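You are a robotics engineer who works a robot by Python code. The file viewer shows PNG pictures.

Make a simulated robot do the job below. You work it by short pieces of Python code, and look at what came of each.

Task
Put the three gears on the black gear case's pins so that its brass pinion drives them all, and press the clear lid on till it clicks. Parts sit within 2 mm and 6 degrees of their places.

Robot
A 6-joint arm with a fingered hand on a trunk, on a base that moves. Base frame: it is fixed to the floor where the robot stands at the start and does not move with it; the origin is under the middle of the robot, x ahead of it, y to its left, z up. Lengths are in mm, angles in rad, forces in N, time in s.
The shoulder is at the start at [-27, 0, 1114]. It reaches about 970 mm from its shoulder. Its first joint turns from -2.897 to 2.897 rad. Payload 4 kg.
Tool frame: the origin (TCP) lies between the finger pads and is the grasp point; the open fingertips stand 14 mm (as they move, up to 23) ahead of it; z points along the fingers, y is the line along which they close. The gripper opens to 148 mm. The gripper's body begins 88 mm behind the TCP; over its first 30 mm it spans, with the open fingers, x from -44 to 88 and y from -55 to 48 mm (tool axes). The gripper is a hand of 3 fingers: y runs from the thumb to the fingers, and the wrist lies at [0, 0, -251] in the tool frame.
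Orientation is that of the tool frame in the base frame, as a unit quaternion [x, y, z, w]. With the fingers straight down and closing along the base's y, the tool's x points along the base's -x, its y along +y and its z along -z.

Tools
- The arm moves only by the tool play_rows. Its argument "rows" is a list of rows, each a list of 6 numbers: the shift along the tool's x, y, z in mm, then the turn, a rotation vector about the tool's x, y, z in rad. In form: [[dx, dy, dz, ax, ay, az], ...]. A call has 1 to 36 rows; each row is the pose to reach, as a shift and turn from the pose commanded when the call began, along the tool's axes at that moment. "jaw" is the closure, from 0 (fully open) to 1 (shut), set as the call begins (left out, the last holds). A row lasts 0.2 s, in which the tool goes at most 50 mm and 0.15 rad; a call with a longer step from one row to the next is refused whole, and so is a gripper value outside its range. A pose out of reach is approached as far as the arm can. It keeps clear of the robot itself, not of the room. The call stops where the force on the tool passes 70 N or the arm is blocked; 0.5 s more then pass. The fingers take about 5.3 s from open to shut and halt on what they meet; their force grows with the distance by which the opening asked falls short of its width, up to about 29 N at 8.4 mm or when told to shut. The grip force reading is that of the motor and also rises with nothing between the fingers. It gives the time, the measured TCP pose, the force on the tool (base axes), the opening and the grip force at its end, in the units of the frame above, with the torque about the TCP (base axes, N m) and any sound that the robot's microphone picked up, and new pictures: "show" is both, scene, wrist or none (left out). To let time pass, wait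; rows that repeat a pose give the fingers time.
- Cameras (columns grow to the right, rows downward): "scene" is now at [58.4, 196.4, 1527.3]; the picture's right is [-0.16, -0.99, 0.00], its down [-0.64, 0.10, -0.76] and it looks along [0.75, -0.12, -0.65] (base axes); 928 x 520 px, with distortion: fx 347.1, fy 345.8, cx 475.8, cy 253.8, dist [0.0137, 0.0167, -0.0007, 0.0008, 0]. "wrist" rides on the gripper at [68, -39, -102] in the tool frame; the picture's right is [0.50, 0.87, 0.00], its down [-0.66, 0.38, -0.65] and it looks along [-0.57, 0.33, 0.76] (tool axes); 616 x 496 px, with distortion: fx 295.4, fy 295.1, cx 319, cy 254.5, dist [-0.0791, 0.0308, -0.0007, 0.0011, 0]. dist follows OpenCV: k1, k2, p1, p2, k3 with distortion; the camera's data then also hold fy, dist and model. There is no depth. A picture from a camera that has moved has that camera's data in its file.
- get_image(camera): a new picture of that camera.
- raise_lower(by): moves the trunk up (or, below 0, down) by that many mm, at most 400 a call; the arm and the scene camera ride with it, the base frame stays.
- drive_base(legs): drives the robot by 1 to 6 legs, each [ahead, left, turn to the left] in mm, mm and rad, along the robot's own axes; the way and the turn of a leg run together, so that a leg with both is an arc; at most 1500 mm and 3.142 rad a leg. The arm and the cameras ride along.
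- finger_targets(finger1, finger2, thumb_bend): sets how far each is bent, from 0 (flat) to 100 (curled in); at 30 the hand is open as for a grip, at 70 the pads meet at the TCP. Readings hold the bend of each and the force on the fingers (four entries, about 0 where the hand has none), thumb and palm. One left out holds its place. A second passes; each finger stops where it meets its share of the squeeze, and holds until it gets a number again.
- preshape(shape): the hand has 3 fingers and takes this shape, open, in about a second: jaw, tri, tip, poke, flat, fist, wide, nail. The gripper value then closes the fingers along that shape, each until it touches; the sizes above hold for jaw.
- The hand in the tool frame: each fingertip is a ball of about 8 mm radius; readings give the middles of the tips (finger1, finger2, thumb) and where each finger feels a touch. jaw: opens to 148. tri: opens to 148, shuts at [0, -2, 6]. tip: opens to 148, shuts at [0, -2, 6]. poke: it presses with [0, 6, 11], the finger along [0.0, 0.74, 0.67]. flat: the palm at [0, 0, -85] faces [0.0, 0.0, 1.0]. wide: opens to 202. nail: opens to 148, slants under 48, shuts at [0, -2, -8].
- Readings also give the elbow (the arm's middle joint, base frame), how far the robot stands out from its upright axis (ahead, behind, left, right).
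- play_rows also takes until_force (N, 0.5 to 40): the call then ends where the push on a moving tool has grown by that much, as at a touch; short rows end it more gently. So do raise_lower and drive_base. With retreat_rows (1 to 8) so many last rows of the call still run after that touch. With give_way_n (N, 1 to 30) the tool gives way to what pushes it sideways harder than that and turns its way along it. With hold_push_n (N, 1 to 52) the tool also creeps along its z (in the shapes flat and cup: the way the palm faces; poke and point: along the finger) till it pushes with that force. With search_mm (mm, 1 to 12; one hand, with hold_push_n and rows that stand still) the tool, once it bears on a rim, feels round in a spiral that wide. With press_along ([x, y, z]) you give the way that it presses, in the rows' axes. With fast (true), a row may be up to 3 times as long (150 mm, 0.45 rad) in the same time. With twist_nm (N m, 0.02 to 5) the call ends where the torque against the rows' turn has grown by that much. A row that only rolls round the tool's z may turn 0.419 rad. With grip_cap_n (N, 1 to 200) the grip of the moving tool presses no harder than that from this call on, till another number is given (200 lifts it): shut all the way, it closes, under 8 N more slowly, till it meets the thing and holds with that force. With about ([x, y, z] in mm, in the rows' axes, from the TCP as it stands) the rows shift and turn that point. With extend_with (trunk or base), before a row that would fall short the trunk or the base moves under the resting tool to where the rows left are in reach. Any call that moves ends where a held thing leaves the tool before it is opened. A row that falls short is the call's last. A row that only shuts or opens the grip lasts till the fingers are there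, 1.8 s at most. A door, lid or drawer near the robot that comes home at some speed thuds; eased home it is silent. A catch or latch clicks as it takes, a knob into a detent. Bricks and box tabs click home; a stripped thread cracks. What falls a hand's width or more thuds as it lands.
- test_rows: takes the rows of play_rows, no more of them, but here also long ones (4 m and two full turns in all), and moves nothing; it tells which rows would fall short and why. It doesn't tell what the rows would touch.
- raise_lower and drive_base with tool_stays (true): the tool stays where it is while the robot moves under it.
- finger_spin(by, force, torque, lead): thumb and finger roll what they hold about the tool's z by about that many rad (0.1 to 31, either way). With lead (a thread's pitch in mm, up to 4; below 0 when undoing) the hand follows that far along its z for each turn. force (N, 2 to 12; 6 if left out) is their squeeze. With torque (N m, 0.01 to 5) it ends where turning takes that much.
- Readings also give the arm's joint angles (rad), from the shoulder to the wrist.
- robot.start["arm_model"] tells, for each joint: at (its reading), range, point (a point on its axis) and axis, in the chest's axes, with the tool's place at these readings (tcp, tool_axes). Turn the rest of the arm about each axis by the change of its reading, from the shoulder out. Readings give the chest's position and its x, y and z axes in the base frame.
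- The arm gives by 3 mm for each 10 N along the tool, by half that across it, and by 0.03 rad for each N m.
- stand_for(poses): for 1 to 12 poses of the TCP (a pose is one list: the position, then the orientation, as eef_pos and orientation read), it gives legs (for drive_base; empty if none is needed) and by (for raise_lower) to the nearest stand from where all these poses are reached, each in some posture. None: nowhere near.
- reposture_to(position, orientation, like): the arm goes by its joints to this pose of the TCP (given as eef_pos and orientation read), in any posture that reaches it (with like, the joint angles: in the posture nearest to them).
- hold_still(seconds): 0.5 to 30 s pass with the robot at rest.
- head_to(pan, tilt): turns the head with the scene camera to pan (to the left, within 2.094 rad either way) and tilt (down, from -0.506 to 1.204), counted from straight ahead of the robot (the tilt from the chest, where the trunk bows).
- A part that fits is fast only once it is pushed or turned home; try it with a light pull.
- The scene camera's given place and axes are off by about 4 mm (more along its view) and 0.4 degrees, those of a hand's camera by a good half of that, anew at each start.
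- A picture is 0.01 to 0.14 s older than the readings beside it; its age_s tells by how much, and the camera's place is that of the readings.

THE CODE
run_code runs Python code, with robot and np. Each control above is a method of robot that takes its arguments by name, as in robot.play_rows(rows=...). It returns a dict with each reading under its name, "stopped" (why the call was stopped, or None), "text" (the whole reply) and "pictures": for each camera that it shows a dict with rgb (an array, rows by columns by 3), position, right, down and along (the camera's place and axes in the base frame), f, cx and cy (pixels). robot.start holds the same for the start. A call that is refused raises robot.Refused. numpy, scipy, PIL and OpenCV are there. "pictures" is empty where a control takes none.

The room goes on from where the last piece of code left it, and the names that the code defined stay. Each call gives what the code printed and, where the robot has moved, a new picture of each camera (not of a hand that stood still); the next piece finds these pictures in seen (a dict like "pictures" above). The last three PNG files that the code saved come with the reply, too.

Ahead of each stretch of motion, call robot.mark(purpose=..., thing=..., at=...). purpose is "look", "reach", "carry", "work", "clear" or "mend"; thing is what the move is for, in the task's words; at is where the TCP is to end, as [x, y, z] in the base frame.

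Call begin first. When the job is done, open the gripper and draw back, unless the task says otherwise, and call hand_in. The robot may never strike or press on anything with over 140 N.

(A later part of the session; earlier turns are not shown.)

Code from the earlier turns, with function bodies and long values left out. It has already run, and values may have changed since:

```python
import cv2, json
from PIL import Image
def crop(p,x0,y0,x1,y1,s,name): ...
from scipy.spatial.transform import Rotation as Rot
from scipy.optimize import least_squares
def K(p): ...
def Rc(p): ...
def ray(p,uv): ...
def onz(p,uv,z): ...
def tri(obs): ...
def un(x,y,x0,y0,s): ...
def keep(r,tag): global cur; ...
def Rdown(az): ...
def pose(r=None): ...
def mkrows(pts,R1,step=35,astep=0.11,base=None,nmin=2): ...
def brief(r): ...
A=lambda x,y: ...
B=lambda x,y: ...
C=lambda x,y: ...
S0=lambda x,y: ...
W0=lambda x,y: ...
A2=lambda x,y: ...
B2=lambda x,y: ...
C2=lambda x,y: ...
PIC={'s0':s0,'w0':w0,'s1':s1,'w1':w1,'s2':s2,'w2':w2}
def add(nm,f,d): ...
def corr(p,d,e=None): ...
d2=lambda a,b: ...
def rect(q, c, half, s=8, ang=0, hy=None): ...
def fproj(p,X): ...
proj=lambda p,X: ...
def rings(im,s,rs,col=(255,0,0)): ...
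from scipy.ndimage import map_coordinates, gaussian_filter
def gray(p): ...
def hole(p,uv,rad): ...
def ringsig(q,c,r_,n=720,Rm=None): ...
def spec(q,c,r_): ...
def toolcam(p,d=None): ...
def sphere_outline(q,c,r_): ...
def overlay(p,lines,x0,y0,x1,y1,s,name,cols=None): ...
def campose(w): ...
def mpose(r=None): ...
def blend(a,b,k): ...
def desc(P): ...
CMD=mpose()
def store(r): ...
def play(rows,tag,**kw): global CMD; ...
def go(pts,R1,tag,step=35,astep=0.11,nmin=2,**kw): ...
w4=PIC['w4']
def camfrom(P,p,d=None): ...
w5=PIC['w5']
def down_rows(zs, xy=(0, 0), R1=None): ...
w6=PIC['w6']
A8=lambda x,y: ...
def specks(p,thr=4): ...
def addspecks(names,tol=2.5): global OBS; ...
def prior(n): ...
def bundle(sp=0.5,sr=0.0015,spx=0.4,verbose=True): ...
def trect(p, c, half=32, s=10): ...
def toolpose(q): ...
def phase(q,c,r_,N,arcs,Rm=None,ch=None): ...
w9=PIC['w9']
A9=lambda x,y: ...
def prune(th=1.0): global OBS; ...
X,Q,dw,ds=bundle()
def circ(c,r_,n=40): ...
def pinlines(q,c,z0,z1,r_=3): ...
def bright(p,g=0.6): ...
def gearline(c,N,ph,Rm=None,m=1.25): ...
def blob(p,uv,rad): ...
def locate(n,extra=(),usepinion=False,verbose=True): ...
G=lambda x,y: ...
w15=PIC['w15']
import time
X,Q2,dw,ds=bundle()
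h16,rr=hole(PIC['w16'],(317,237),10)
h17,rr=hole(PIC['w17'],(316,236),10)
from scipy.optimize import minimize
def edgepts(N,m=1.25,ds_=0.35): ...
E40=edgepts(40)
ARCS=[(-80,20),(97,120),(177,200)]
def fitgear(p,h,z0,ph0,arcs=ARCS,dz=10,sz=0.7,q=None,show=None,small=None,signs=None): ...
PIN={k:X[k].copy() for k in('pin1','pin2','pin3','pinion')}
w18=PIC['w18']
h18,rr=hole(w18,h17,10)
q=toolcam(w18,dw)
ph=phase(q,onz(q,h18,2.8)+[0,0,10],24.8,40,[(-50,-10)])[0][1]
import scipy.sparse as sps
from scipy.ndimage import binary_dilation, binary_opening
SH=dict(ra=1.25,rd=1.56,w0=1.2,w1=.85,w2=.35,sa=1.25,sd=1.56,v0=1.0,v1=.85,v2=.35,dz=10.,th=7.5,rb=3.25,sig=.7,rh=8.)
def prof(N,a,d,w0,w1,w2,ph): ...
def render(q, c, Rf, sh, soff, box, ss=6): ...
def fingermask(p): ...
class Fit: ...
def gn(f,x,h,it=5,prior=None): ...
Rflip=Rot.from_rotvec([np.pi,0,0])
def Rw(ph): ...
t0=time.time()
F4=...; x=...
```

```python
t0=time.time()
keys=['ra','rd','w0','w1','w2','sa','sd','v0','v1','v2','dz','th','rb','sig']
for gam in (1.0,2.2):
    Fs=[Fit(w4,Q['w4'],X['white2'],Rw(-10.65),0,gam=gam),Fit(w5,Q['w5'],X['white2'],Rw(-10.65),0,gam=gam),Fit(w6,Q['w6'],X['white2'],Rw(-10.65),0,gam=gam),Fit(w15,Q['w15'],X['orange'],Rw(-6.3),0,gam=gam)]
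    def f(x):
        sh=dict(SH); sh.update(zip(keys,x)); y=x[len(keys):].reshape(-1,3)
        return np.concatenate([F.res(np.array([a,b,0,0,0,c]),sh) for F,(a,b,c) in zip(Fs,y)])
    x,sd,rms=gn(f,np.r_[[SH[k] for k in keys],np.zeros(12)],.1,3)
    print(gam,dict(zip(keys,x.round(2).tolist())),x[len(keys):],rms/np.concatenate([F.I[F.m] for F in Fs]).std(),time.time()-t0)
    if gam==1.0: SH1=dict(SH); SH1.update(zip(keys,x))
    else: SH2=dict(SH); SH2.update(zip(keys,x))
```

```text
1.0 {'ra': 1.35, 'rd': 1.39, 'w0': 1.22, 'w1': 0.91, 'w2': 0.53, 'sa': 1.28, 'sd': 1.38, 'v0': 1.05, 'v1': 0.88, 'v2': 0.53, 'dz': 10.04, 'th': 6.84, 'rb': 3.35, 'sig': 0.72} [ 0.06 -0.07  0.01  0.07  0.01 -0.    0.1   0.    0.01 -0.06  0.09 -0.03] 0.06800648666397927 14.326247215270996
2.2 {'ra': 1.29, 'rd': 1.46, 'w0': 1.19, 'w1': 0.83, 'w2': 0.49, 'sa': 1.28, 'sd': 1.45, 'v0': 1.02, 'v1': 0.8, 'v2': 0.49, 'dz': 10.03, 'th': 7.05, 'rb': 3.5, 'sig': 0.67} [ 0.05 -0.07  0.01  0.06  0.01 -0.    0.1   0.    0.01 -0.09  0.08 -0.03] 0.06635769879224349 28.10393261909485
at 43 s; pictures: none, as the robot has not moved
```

```python
SH.update({k:(SH1[k]+SH2[k])/2 for k in keys}); GAM=1.6
def fitheld(n,c,ph,soff=0,mask=None,Rm=None,show=None):
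    p=PIC[n]; Rf=(Rm or Rot.identity())*Rot.from_rotvec([0,0,np.radians(ph)])
    F=Fit(p,toolcam(p,dw),c,Rf,soff,mask,GAM); x,sd,rms=gn(F.res,np.zeros(6),.12,10); c,Rf=F.pose(x); ax=Rf.apply([0,0,1]); ex=Rf.apply([1,0,0])
    print(n,'top',c,'axis deg',np.degrees(ax[:2]),'phase',np.degrees(np.arctan2(ex[1],ex[0])).round(2),'sd',sd[:3],np.degrees(sd[3:]/20),'rms',(rms/F.I[F.m].std()).round(3))
    if show: Image.fromarray(cv2.resize((np.clip(np.hstack([F.I.reshape(F.H,F.W),F.res(x,img=True)]),0,1)**(1/GAM)*255).astype(np.uint8),None,fx=5,fy=5,interpolation=cv2.INTER_CUBIC)).save(show)
    return c,Rf
def fitworld(n,c,ph,soff=0,mask=None,show=None):
    p=PIC[n]; F=Fit(p,Q[n],c,Rw(ph),soff,mask,GAM); x,sd,rms=gn(F.res,np.zeros(6),.12,10); c,Rf=F.pose(x); ax=Rf.apply([0,0,1]); ex=Rf.apply([1,0,0])
    print(n,'top',c,'axis deg',np.degrees(ax[:2]),'phase',np.degrees(np.arctan2(ex[1],ex[0])).round(2),'sd',sd[:3],np.degrees(sd[3:]/20),'rms',(rms/F.I[F.m].std()).round(3))
    if show: Image.fromarray(cv2.resize((np.clip(np.hstack([F.I.reshape(F.H,F.W),F.res(x,img=True)]),0,1)**(1/GAM)*255).astype(np.uint8),None,fx=5,fy=5,interpolation=cv2.INTER_CUBIC)).save(show)
    return c,Rf
def pinmask(n,pin,z0):
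    m=np.zeros(PIC[n]['rgb'].shape[:2],np.uint8)
    uv=np.vstack([proj(Q[n],circ([pin[0],pin[1],z],4.2)) for z in(z0,979)]); cv2.fillConvexPoly(m,cv2.convexHull(np.round(uv).astype(np.int32)),1); return m>0
for n in('w7','w9','w10','w11'): fitheld(n,[-.5,-1,2],-1.5)
fitheld('w13',[-.5,-1,2],-1.5,mask=fingermask(PIC['w13'])|pinmask('w13',PIN['pin1'],963))
fitworld('w13',[607.2,-202.3,963.3],12.2,mask=fingermask(PIC['w13'])|pinmask('w13',PIN['pin1'],963))
GW=fitworld('w18',[607.2,-202.3,963.3],12.2,mask=fingermask(w18)|pinmask('w18',PIN['pin1'],963)|binary_dilation(w18['rgb'][...,0].astype(int)-w18['rgb'][...,2]>60,iterations=2),show='b.png')
fitworld('w15',X['orange'],-6.3)
fitheld('w16',[.4,-.2,2.8],-1.2,0); fitheld('w16',[.4,-.2,2.8],21.3,0)
for ph in (2.4,11.4,20.4,29.4,38.4): fitheld('w17',[.5,-2.7,2.8],ph,0,Rm=Rot.from_rotvec([-.04,.01,0]))
```

```text
w7 top [-0.03 -1.27  0.78] axis deg [ 1.5  -0.06] phase -0.89 sd [0.02 0.01 0.03] [0.06 0.06 0.03] rms 0.107
w9 top [ 0.19 -1.12  0.76] axis deg [ 1.12 -0.4 ] phase -1.88 sd [0.02 0.01 0.03] [0.06 0.07 0.04] rms 0.126
w10 top [ 0.2  -1.09  0.79] axis deg [ 0.9  -0.55] phase -1.77 sd [0.02 0.01 0.03] [0.05 0.05 0.03] rms 0.094
w11 top [ 0.34 -0.91  0.71] axis deg [-0.52 -0.47] phase -0.46 sd [0.02 0.01 0.03] [0.05 0.04 0.02] rms 0.092
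w13 top [-0.05 -1.15  0.74] axis deg [0.02 0.01] phase -1.02 sd [0.02 0.01 0.03] [0.05 0.05 0.03] rms 0.082
w13 top [ 606.85 -202.    964.64] axis deg [ 0.09 -0.16] phase 11.57 sd [0.02 0.01 0.03] [0.05 0.05 0.03] rms 0.082
w18 top [ 606.7  -202.04  964.51] axis deg [ 0.02 -0.25] phase 11.63 sd [0.01 0.01 0.02] [0.04 0.04 0.01] rms 0.075
w15 top [527.99  12.05 965.53] axis deg [-0.08 -0.16] phase -6.29 sd [0.01 0.01 0.03] [0.06 0.06 0.03] rms 0.087
w16 top [ 0.43 -0.18  2.78] axis deg [ 0.14 -1.74] phase -0.41 sd [0.03 0.02 0.05] [0.09 0.09 0.06] rms 0.226
w16 top [ 0.7  -0.32  2.38] axis deg [ 0.3  -1.58] phase 21.91 sd [0.01 0.01 0.02] [0.04 0.04 0.02] rms 0.091
w17 top [ 0.92 -2.95  2.2 ] axis deg [0.83 2.87] phase 2.39 sd [0.02 0.02 0.04] [0.08 0.08 0.04] rms 0.164
w17 top [ 0.97 -2.92  2.15] axis deg [0.63 2.81] phase 11.35 sd [0.02 0.01 0.03] [0.06 0.08 0.04] rms 0.156
w17 top [ 1.02 -2.91  2.11] axis deg [0.52 2.77] phase 20.33 sd [0.02 0.02 0.04] [0.08 0.08 0.04] rms 0.176
w17 top [ 0.95 -2.92  2.19] axis deg [0.61 2.83] phase 29.35 sd [0.02 0.01 0.03] [0.06 0.06 0.03] rms 0.112
w17 top [ 0.9  -3.01  2.18] axis deg [1.06 3.2 ] phase 38.24 sd [0.03 0.02 0.04] [0.08 0.09 0.04] rms 0.181
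at 43 s; pictures: b.png
```

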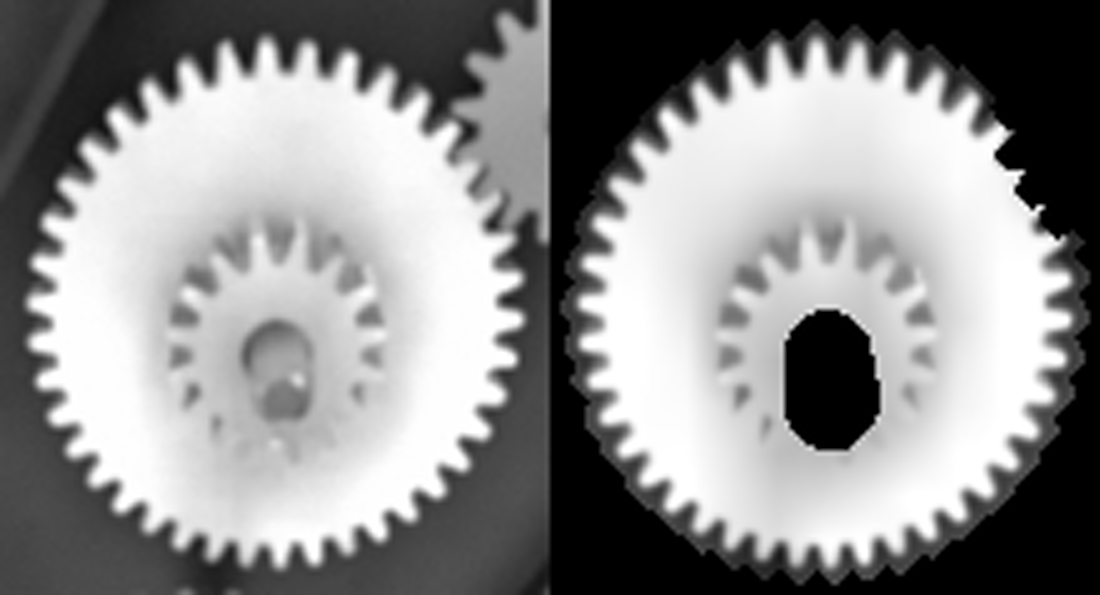

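```python
co,Ro=fitheld('w18',[1.1,-2.5,2.2],28.5,0,Rm=Rot.from_rotvec([-.045,.025,0]),show='a.png')
def meshphase(ph_small,ca,cb):
    phi=np.degrees(np.arctan2(cb[1]-ca[1],cb[0]-ca[0])); a=(ph_small-phi)*16
    return (phi+180+(180-a)/40)%9
def gearworld(P,c,Rf,L):
    R=P[1]*Rf; top=P[0]+P[1].apply(c); ax=R.apply([0,0,1]); ex=R.apply([1,0,0]); ph=np.degrees(np.arctan2(ex[1],ex[0]))
    print('gear top',top,'bottom',top+ax*L,'axis deg',np.degrees(ax[:2]),'phase',ph.round(2),'mod9',(ph%9).round(2)); return top,top+ax*L,ph
mp=meshphase(11.62,PIN['pin1'],PIN['pin2']); print('mesh phase',mp)
P=toolpose(Q['w18']); top,bot,ph=gearworld(P,co,Ro,25)
pht=ph+((mp-ph+4.5)%9-4.5); R1=Rw(pht)*Ro.inv()
T2=np.array([625.25,-231.9])
t=np.r_[T2,978+4+25]-R1.apply(co); print(desc((t,R1)))
def govis(P,pts,R1,tag,step=35,astep=0.11,nmin=2,**kw):
    return play(mkrows(pts,R1,step,astep,P,nmin),tag,**kw)
r=govis(blend(CMD,P,0.6),[t],R1,'o_over',step=8,nmin=4)
P=locate('w19'); co,Ro=fitheld('w19',co,0,0,Rm=Ro); top,bot,ph=gearworld(P,co,Ro,25)
```

```text
w18 top [ 1.38 -2.7   2.11] axis deg [1.32 2.54] phase 28.87 sd [0.01 0.01 0.03] [0.04 0.04 0.02] rms 0.095
mesh phase 8.047323577502112
gear top [ 626.15 -231.9  1021.81] bottom [ 627.   -231.1   996.84] axis deg [1.96 1.83] phase 76.12 mod9 4.12
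[ 628.32 -232.25 1009.02] az 18.92 zaxis(mrad) [-34.4  -36.24]
# 19 o_over stopped: None t 43.8
 pred [ 627.91 -232.02 1009.35] az 18.94 zaxis(mrad) [-33.33 -35.31]
 eef  [ 630.8 -232.4 1009.4] az 19.19 zaxis(mrad) [-28.26 -36.33]
 cam  [ 628.74 -231.17 1009.81] az 19.05 zaxis(mrad) [-31.36 -35.95]
 ft_force: [0.4, -0.3, -0.2]; moment: [-0.01, 0.03, 0.0]; finger_gap: 18.3; grasp_force: 11.1; bend: [67.0, 68.0, 64.0]; finger forces: [8.2, 9.7, 0.1, 0.0, 6.6, 0.0]; fingertips: [[12.5, 7.1, 5.0], [-10.5, 6.4, 4.5], [-0.1, -17.4, 4.2]]; touch: [[6.2, 3.5, 6.8], [-4.8, 3.2, 4.4], [0.0, -11.2, 5.0]]
 vis  [ 628.37 -231.85 1008.79] az 19.06 zaxis(mrad) [-31.48 -36.64] from 27 rms 0.28
w19 top [ 1.64 -2.49  2.03] axis deg [-0.08  1.83] phase 28.9 sd [0.02 0.02 0.03] [0.06 0.06 0.03] rms 0.223
gear top [ 625.42 -231.19 1006.83] bottom [ 625.4  -231.88  981.84] axis deg [-0.05 -1.57] phase 80.2 mod9 8.2
at 44 s; pictures: scene, wrist, a.png
```

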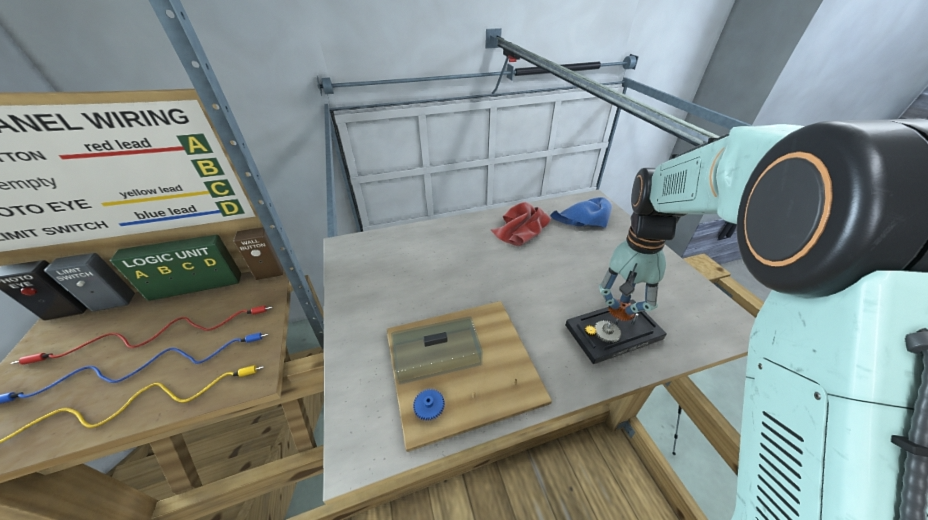

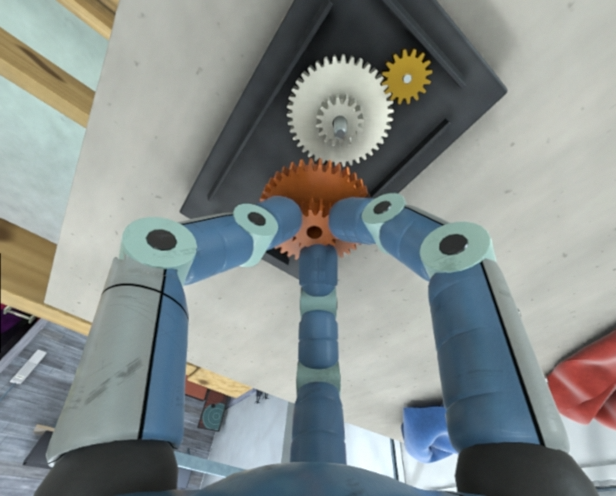

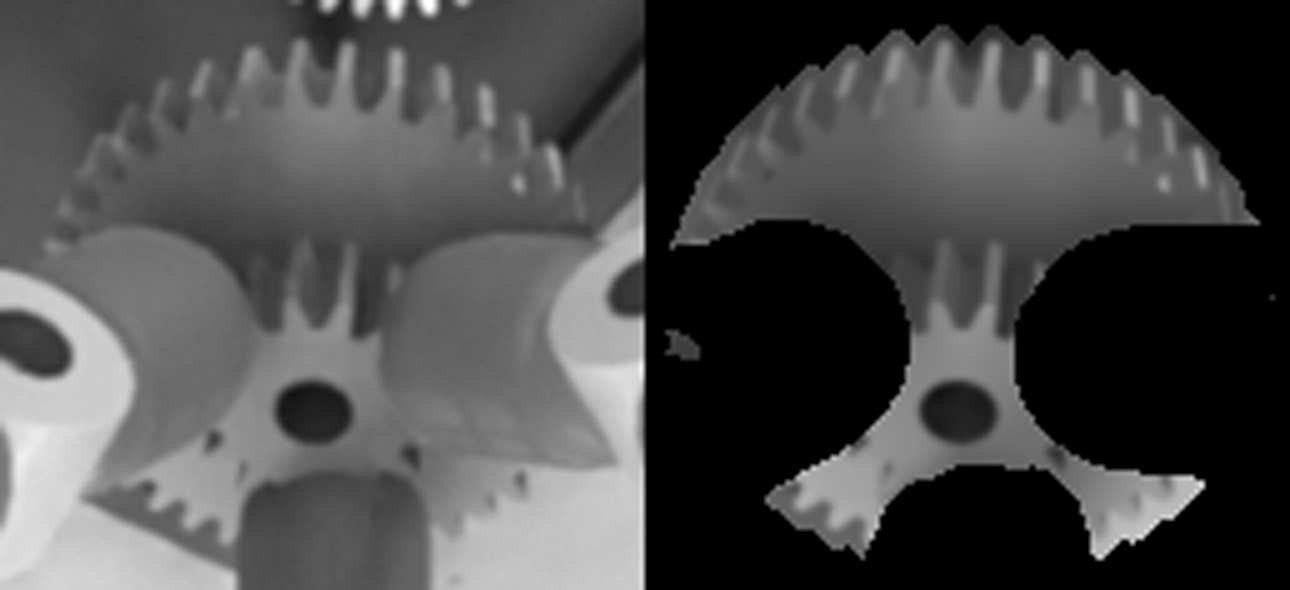

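```python
def discmask(n,c,r_,zs):
    m=np.zeros(PIC[n]['rgb'].shape[:2],np.uint8)
    uv=np.vstack([proj(Q[n],circ([c[0],c[1],z],r_)) for z in zs]); cv2.fillConvexPoly(m,cv2.convexHull(np.round(uv).astype(np.int32)),1); return m>0
def heldcore(n,c,Rf,r_=24.5):
    m=np.zeros(PIC[n]['rgb'].shape[:2],np.uint8)
    uv=proj(toolcam(PIC[n],dw),c+Rf.apply(circ([0,0,10],r_))); cv2.fillConvexPoly(m,cv2.convexHull(np.round(uv).astype(np.int32)),1); return m>0
def omask(n): return fingermask(PIC[n])|(discmask(n,PIN['pin1'],28,(947,955))&~heldcore(n,co,Ro))
co,Ro=fitheld('w19',co,0,0,Rm=Ro,mask=omask('w19'),show='a.png'); top,bot,ph=gearworld(P,co,Ro,25)
w19=PIC['w19']
GW=fitworld('w19',[607.2,-202.3,964.3],11.6,mask=fingermask(w19)|pinmask('w19',PIN['pin1'],963)|binary_dilation(w19['rgb'][...,0].astype(int)-w19['rgb'][...,2]>40,iterations=3))
```

```text
w19 top [ 1.64 -2.49  2.03] axis deg [-0.12  1.81] phase 28.91 sd [0.01 0.01 0.02] [0.04 0.04 0.02] rms 0.094
gear top [ 625.42 -231.19 1006.82] bottom [ 625.4  -231.9   981.83] axis deg [-0.05 -1.62] phase 80.2 mod9 8.2
w19 top [ 606.68 -202.03  964.73] axis deg [-0.12 -0.04] phase 11.6 sd [0.01 0.01 0.02] [0.03 0.03 0.01] rms 0.065
at 44 s; pictures: a.png
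```

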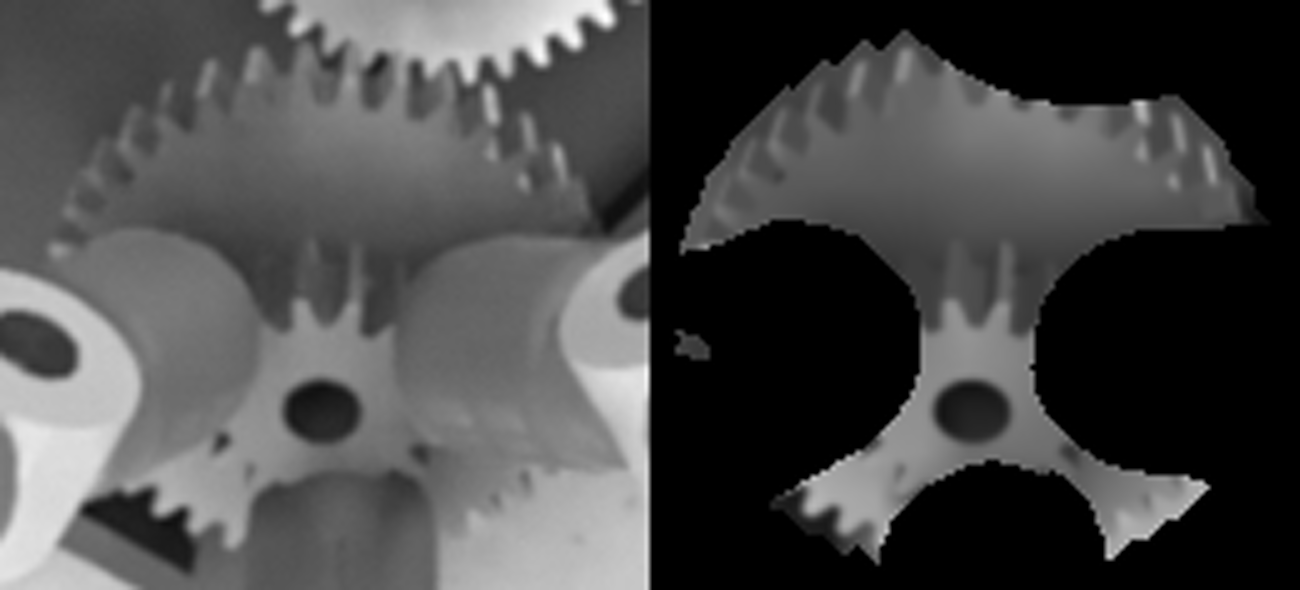

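```python
r=play(down_rows([1.5,3,4.5,6,7.5,9.5,12,15,18,21],(0,-0.25)),'o_on',until_force=5)
P=locate('w20'); co,Ro=fitheld('w20',co,0,0,Rm=Ro,mask=omask('w20')); top,bot,ph=gearworld(P,co,Ro,25)
crop(PIC['w20'],200,100,440,280,6,'a.png')
```

```text
# 20 o_on stopped: stopped in row 8: the force on the tool changed by as much as was asked; the commanded pose now lies on the row's line, as far along as the tool got t 46.0
 pred [ 628.47 -232.2   988.42] az 18.99 zaxis(mrad) [-32.28 -35.56]
 eef  [ 630.1 -231.2 1000.5] az 19.19 zaxis(mrad) [-29.89 -35.17]
 cam  [ 629.38 -231.19 1000.95] az 19.09 zaxis(mrad) [-29.46 -36.61]
 ft_force: [2.8, -0.9, 4.2]; moment: [-0.03, -0.02, 0.0]; finger_gap: 16.6; grasp_force: 13.6; bend: [71.0, 71.0, 65.0]; finger forces: [8.6, 9.8, 0.1, 0.0, 10.9, 0.0]; fingertips: [[7.4, 5.2, 2.4], [-7.0, 3.8, 3.1], [0.2, -14.1, 4.2]]; touch: [[5.4, 1.5, 7.7], [-2.3, 1.6, 7.9], [1.3, -14.8, 12.6]]; stopped in row 8: the force on the tool changed by as much as was asked; the commanded pose now lies on the row's line, as far along as the tool got
 vis  [ 629.44 -232.3  1000.56] az 19.03 zaxis(mrad) [-30.5  -37.12] from 23 rms 0.22
w20 top [ 1.9  -3.39  1.73] axis deg [-1.93  1.92] phase 29.46 sd [0.07 0.06 0.11] [0.28 0.3  0.17] rms 0.246
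gear top [ 625.56 -231.67  998.92] bottom [ 625.87 -233.12  973.97] axis deg [ 0.7  -3.32] phase 79.64 mod9 7.64
at 46 s; pictures: scene, wrist, a.png
```

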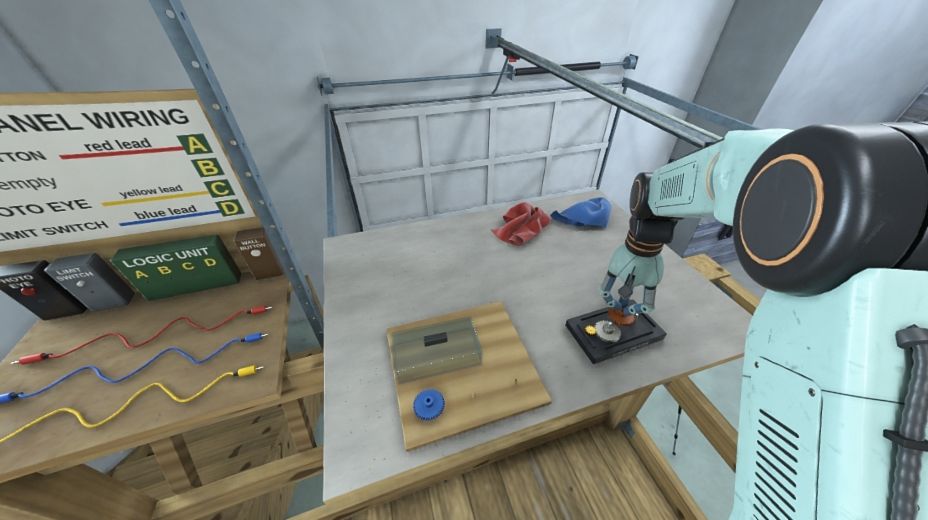

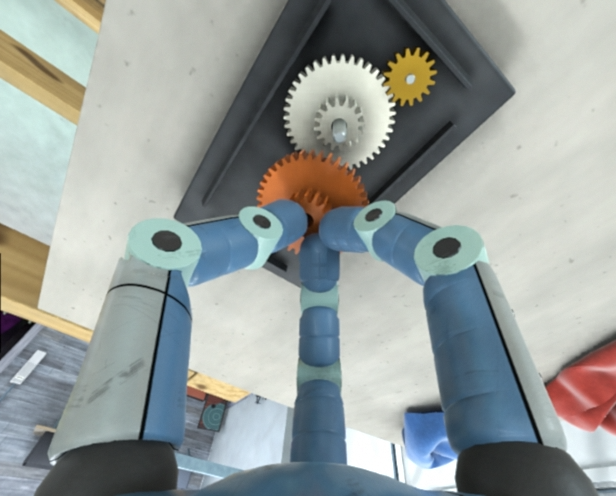

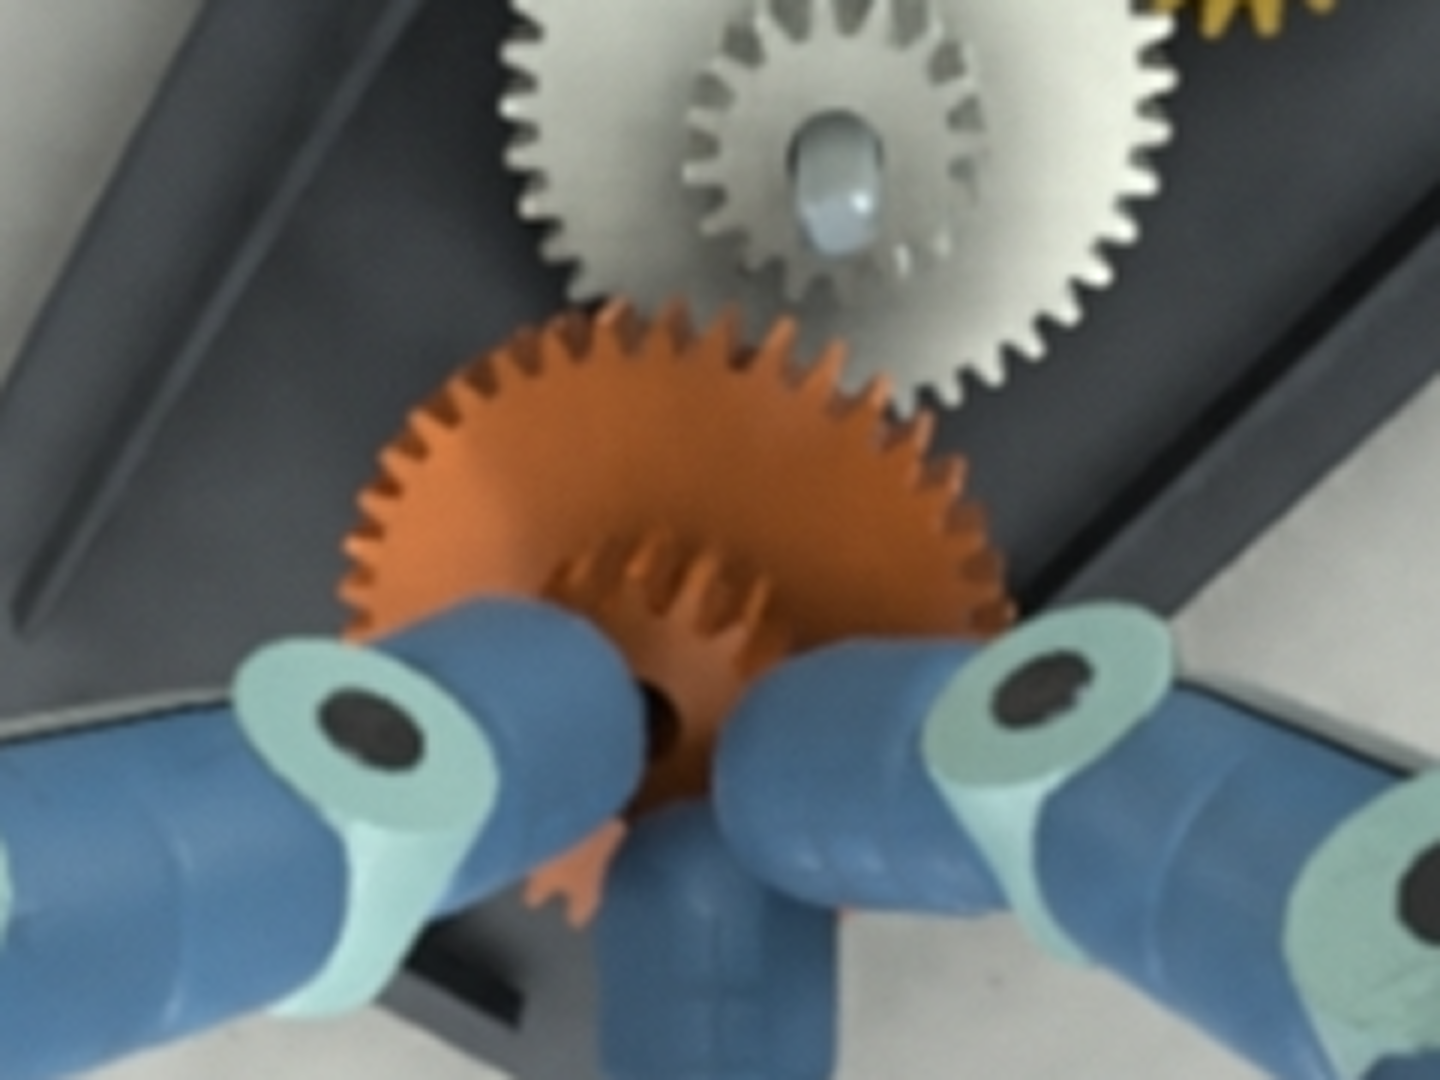

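```python
w20=PIC['w20']; q=toolcam(w20,dw)
G2=lambda x,y:un(x,y,200,100,6)
# gap roots of the wheel's top face, left to right
roots=[(378,618),(381,574),(392,532),(412,492),(437,455),(468,422),(497,392),(541,366),(588,352),(637,352),(686,357),(737,371),(786,385),(833,410),(874,445),(912,485),(940,530)]
crop(w20,250,140,380,260,11,'a.png')
best=[]
import itertools
for z in (6,9,12):
  for tx,ty in itertools.product((-20,-10,0),(8,16,24)):
    c=onz(q,G2(635,720),z); ax=np.radians([tx,ty]); Rm=Rot.from_rotvec([-ax[1],ax[0],0])
    F=Fit(w20,q,c,Rm,0,fingermask(w20),GAM); F.I=np.clip((w20['rgb'][F.box[1]:F.box[3],F.box[0]:F.box[2]].astype(float)@[1,0,-1])/255,0,1).reshape(-1,1)
    for ph in (0,2.25,4.5,6.75): best.append((np.sqrt(np.mean(F.res(np.array([0,0,0,0,0,np.radians(ph)*20]))**2)),z,tx,ty,ph))
best.sort(); print(best[:6])
def f(x):
    Rf=Rot.from_rotvec([x[3],x[4],0]); th=x[5]+np.arange(len(roots))*np.radians(9)
    a=proj(q,x[:3]+Rf.apply(np.c_[23.55*np.cos(th),23.55*np.sin(th),10+0*th]))-np.array([G2(*u) for u in roots])
    return np.r_[a.ravel(),(proj(q,x[:3])[0]-G2(636,720))*.7]
sol=least_squares(f,[0,-4,9,-.3,-.2,np.radians(-110)]); print(sol.x,np.sqrt(np.mean(sol.fun**2)))
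x=sol.x; c1=x[:3]; Rf1=Rot.from_rotvec([x[3],x[4],0])*Rot.from_rotvec([0,0,x[5]]); gearworld(P,c1,Rf1,25)
overlay(w20,[proj(q,gearline(c1+Rf1.apply([0,0,10]),40,0,Rf1)),proj(q,gearline(c1,16,0,Rf1)),proj(q,c1+Rf1.apply(circ([0,0,0],3.3)))],250,140,380,260,11,'b.png',[(0,255,0)]*3);
crop(PIC['s20'],585,280,665,350,14,'c.png')
```

```text
[(np.float64(0.015451488815099636), 12, -20, 24, 0), (np.float64(0.015644068356705745), 12, -20, 24, 6.75), (np.float64(0.015654515244250915), 12, -20, 24, 2.25), (np.float64(0.01570048948522728), 12, -20, 24, 4.5), (np.float64(0.01699852296865106), 9, -20, 24, 6.75), (np.float64(0.017138246002090754), 9, -20, 24, 2.25)]
[ 3.71 -8.25  4.99 -0.3  -0.03 -2.04] 0.40704247762168133
gear top [ 620.28 -231.67  995.82] bottom [ 626.76 -230.77  971.7 ] axis deg [14.86  2.05] phase -132.8 mod9 2.2
at 46 s; pictures: a.png, b.png, c.png
```

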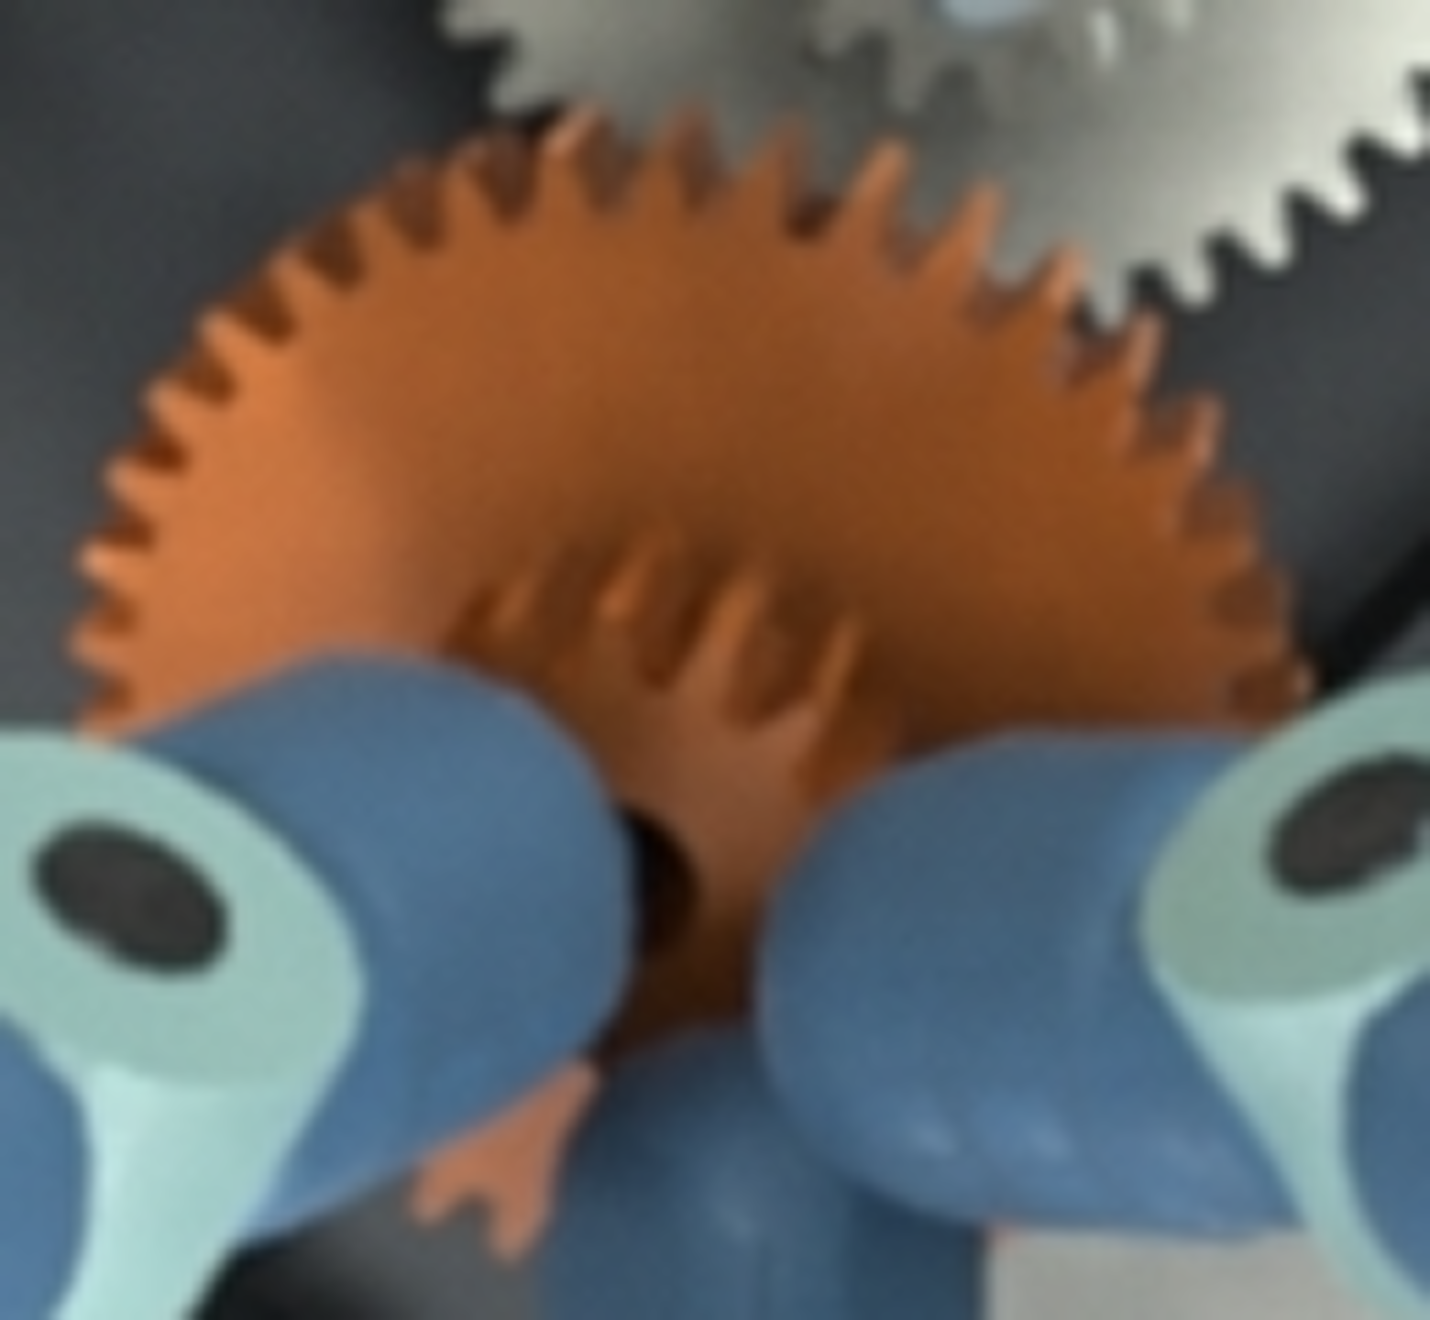

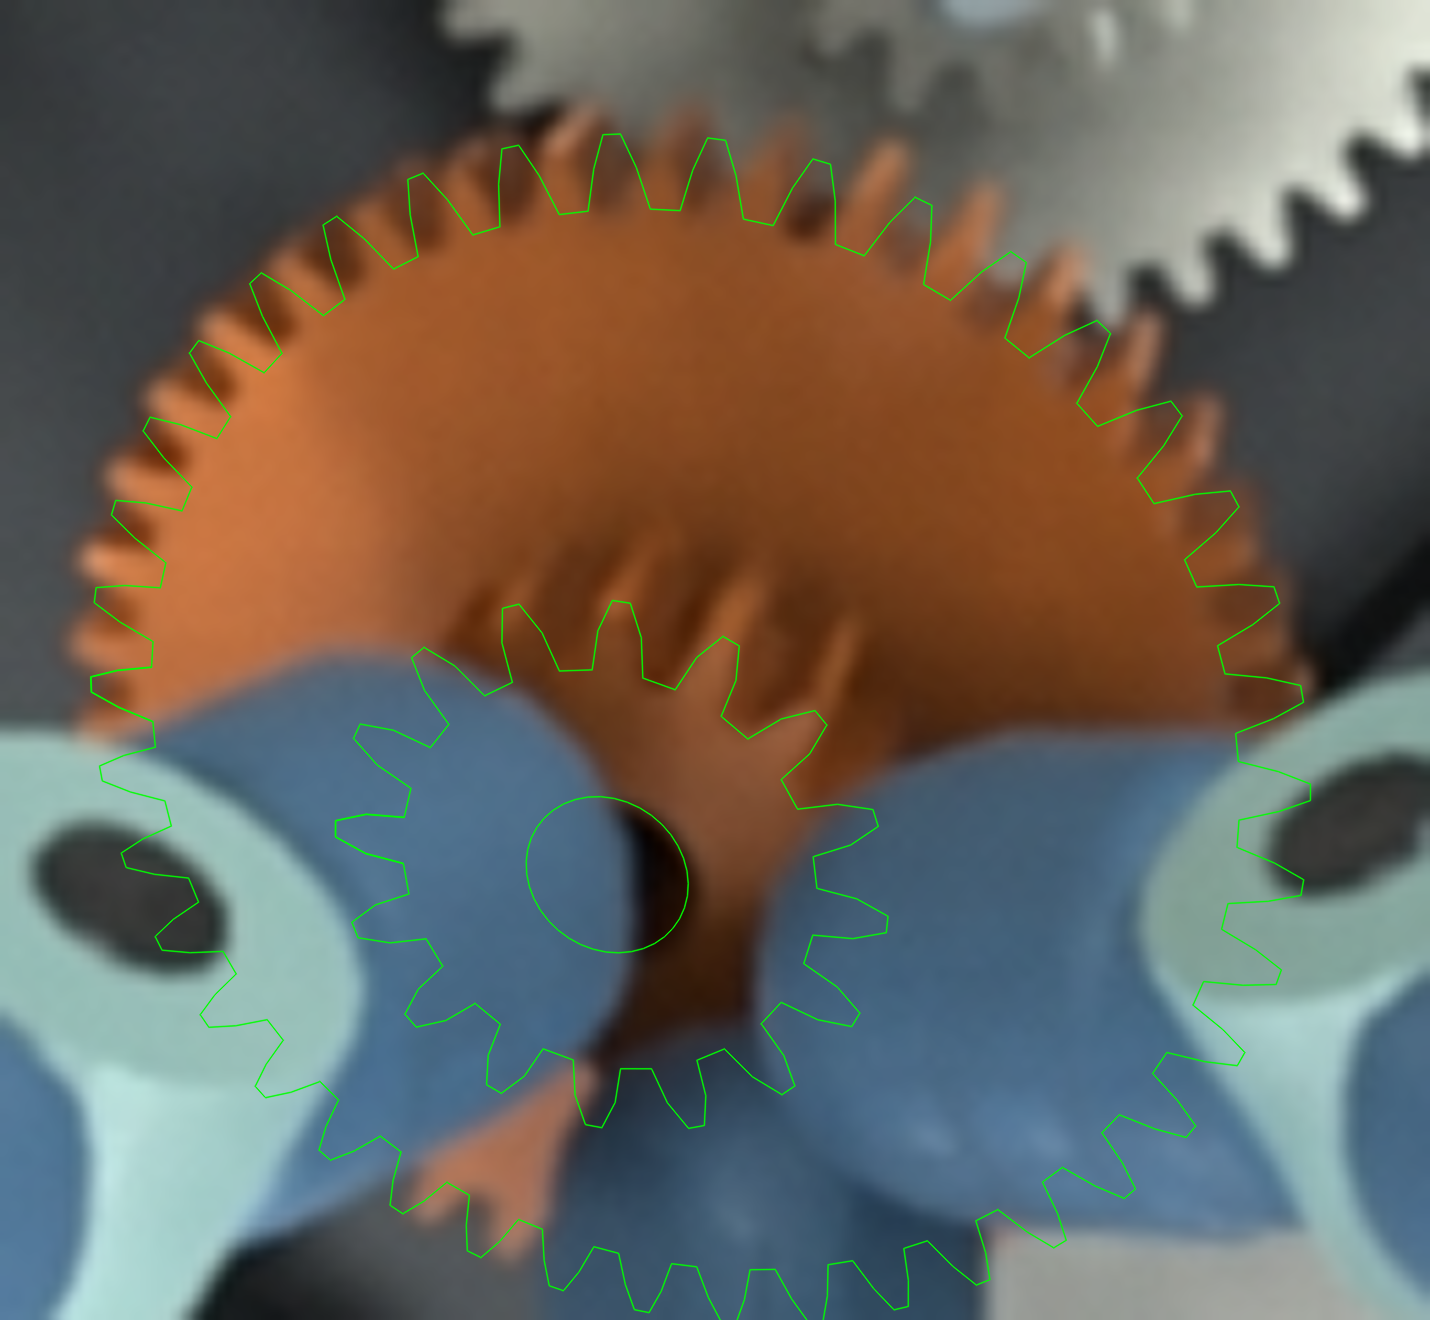

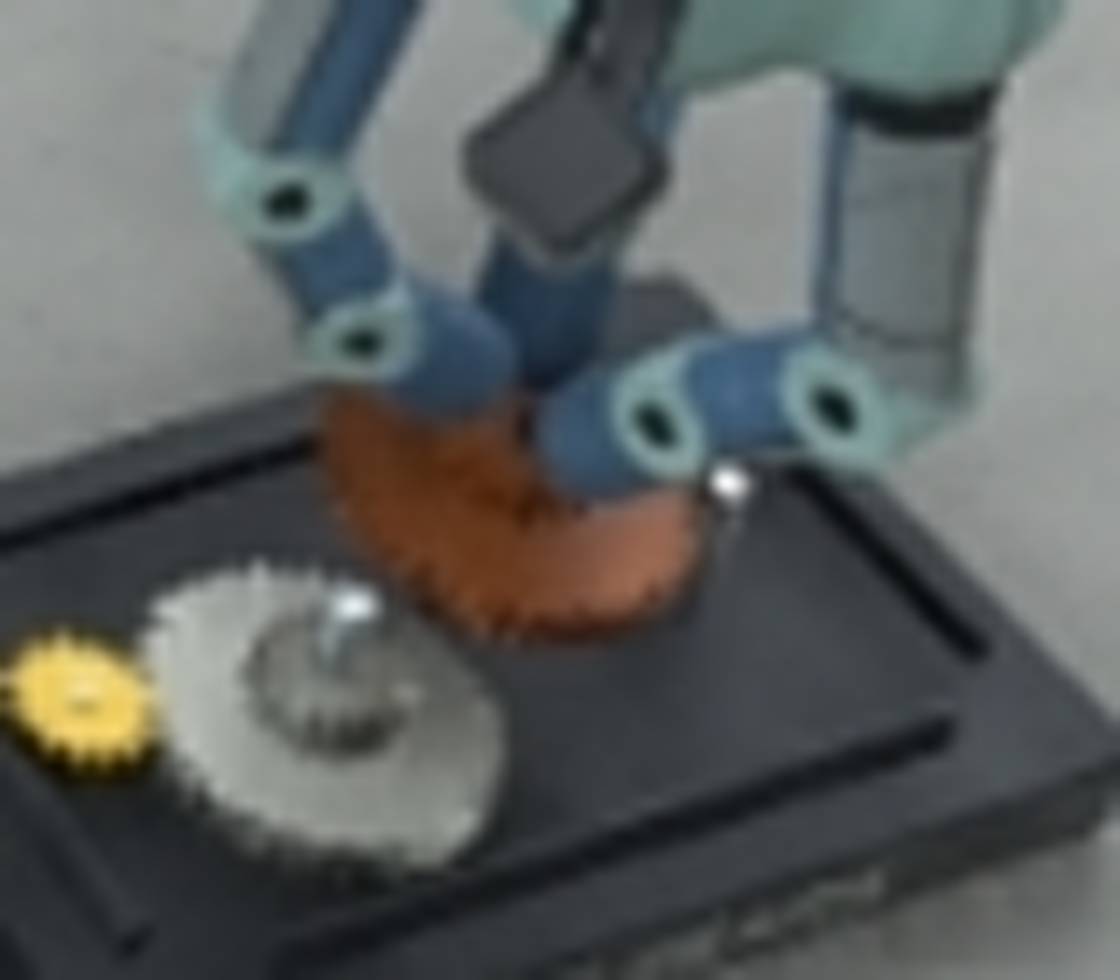

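```python
co,Ro=c1,Rf1
for k in range(5):
    c2,R2=fitheld('w20',c1,4.5+9*k,0,Rm=Rf1,mask=omask('w20')); gearworld(P,c2,R2,25)
```

```text
w20 top [ 2.79 -7.6   6.14] axis deg [-1.29 13.41] phase -112.26 sd [0.02 0.02 0.04] [0.1  0.09 0.04] rms 0.131
gear top [ 621.16 -232.37  994.67] bottom [ 626.13 -231.89  970.17] axis deg [11.39  1.09] phase -138.6 mod9 5.4
w20 top [ 2.87 -7.66  5.91] axis deg [-1.07 13.54] phase -103.14 sd [0.02 0.02 0.03] [0.09 0.08 0.03] rms 0.119
gear top [ 621.08 -232.3   994.9 ] bottom [ 626.08 -231.71  970.42] axis deg [11.44  1.34] phase -147.62 mod9 5.38
w20 top [ 2.93 -8.04  5.85] axis deg [-2.1  15.08] phase -94.29 sd [0.02 0.02 0.04] [0.09 0.09 0.04] rms 0.118
gear top [ 620.7  -232.36  994.98] bottom [ 626.48 -231.98  970.66] axis deg [13.24  0.88] phase -156.34 mod9 5.66
w20 top [ 2.81 -7.6   6.05] axis deg [-1.23 13.42] phase -84.58 sd [0.02 0.02 0.03] [0.08 0.07 0.03] rms 0.132
gear top [ 621.15 -232.34  994.76] bottom [ 626.12 -231.85  970.26] axis deg [11.38  1.14] phase -165.99 mod9 5.01
w20 top [ 2.73 -7.46  6.23] axis deg [-1.1 12.9] phase -75.2 sd [0.02 0.02 0.03] [0.06 0.07 0.03] rms 0.092
gear top [ 621.31 -232.38  994.57] bottom [ 626.04 -231.91  970.03] axis deg [10.84  1.09] phase -175.32 mod9 4.68
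at 46 s; pictures: none, as the robot has not moved
```

```python
co,Ro=c2,R2
robot.mark(purpose='mend',thing='orange gear',at=[633.4,-231.4,1000.5])
Rz=Rot.from_rotvec([0,0,np.radians(3.3)]); rv=(CMD[1].inv()*Rz*CMD[1]).as_rotvec(); d=CMD[1].inv().apply([4.0,0.85,0])
rows=[[float(v) for v in np.r_[d*k,rv*min(1,k*1.6)]] for k in(.2,.45,.7,.9,1)]
r=play(rows,'o_right',until_force=8)
P=locate('w21'); crop(PIC['w21'],200,80,440,260,6,'a.png'); crop(PIC['s21'],585,280,665,350,14,'c.png')
```

```text
# 21 o_right stopped: None t 47.4
 pred [ 633.74 -230.34 1000.72] az 22.34 zaxis(mrad) [-29.39 -37.42]
 eef  [ 631.8 -232.5 1000. ] az 21.99 zaxis(mrad) [-35.69 -38.62]
 cam  [ 630.59 -231.38  999.14] az 22.06 zaxis(mrad) [-35.95 -37.87]
 ft_force: [0.8, -0.6, 0.1]; moment: [0.03, 0.02, 0.02]; finger_gap: 15.6; grasp_force: 10.0; bend: [71.0, 71.0, 65.0]; finger forces: [6.3, 0.0, 0.1, 0.0, 7.5, 0.1]; fingertips: [[7.4, 5.2, 2.4], [-6.0, 2.4, 3.0], [0.0, -15.4, 4.2]]; touch: [[4.0, 1.2, 7.9], -, [1.1, -15.7, 12.3]]
 vis  [ 631.17 -231.83  999.58] az 22.01 zaxis(mrad) [-36.43 -38.42] from 26 rms 0.19
at 47 s; pictures: scene, wrist, a.png, c.png
```

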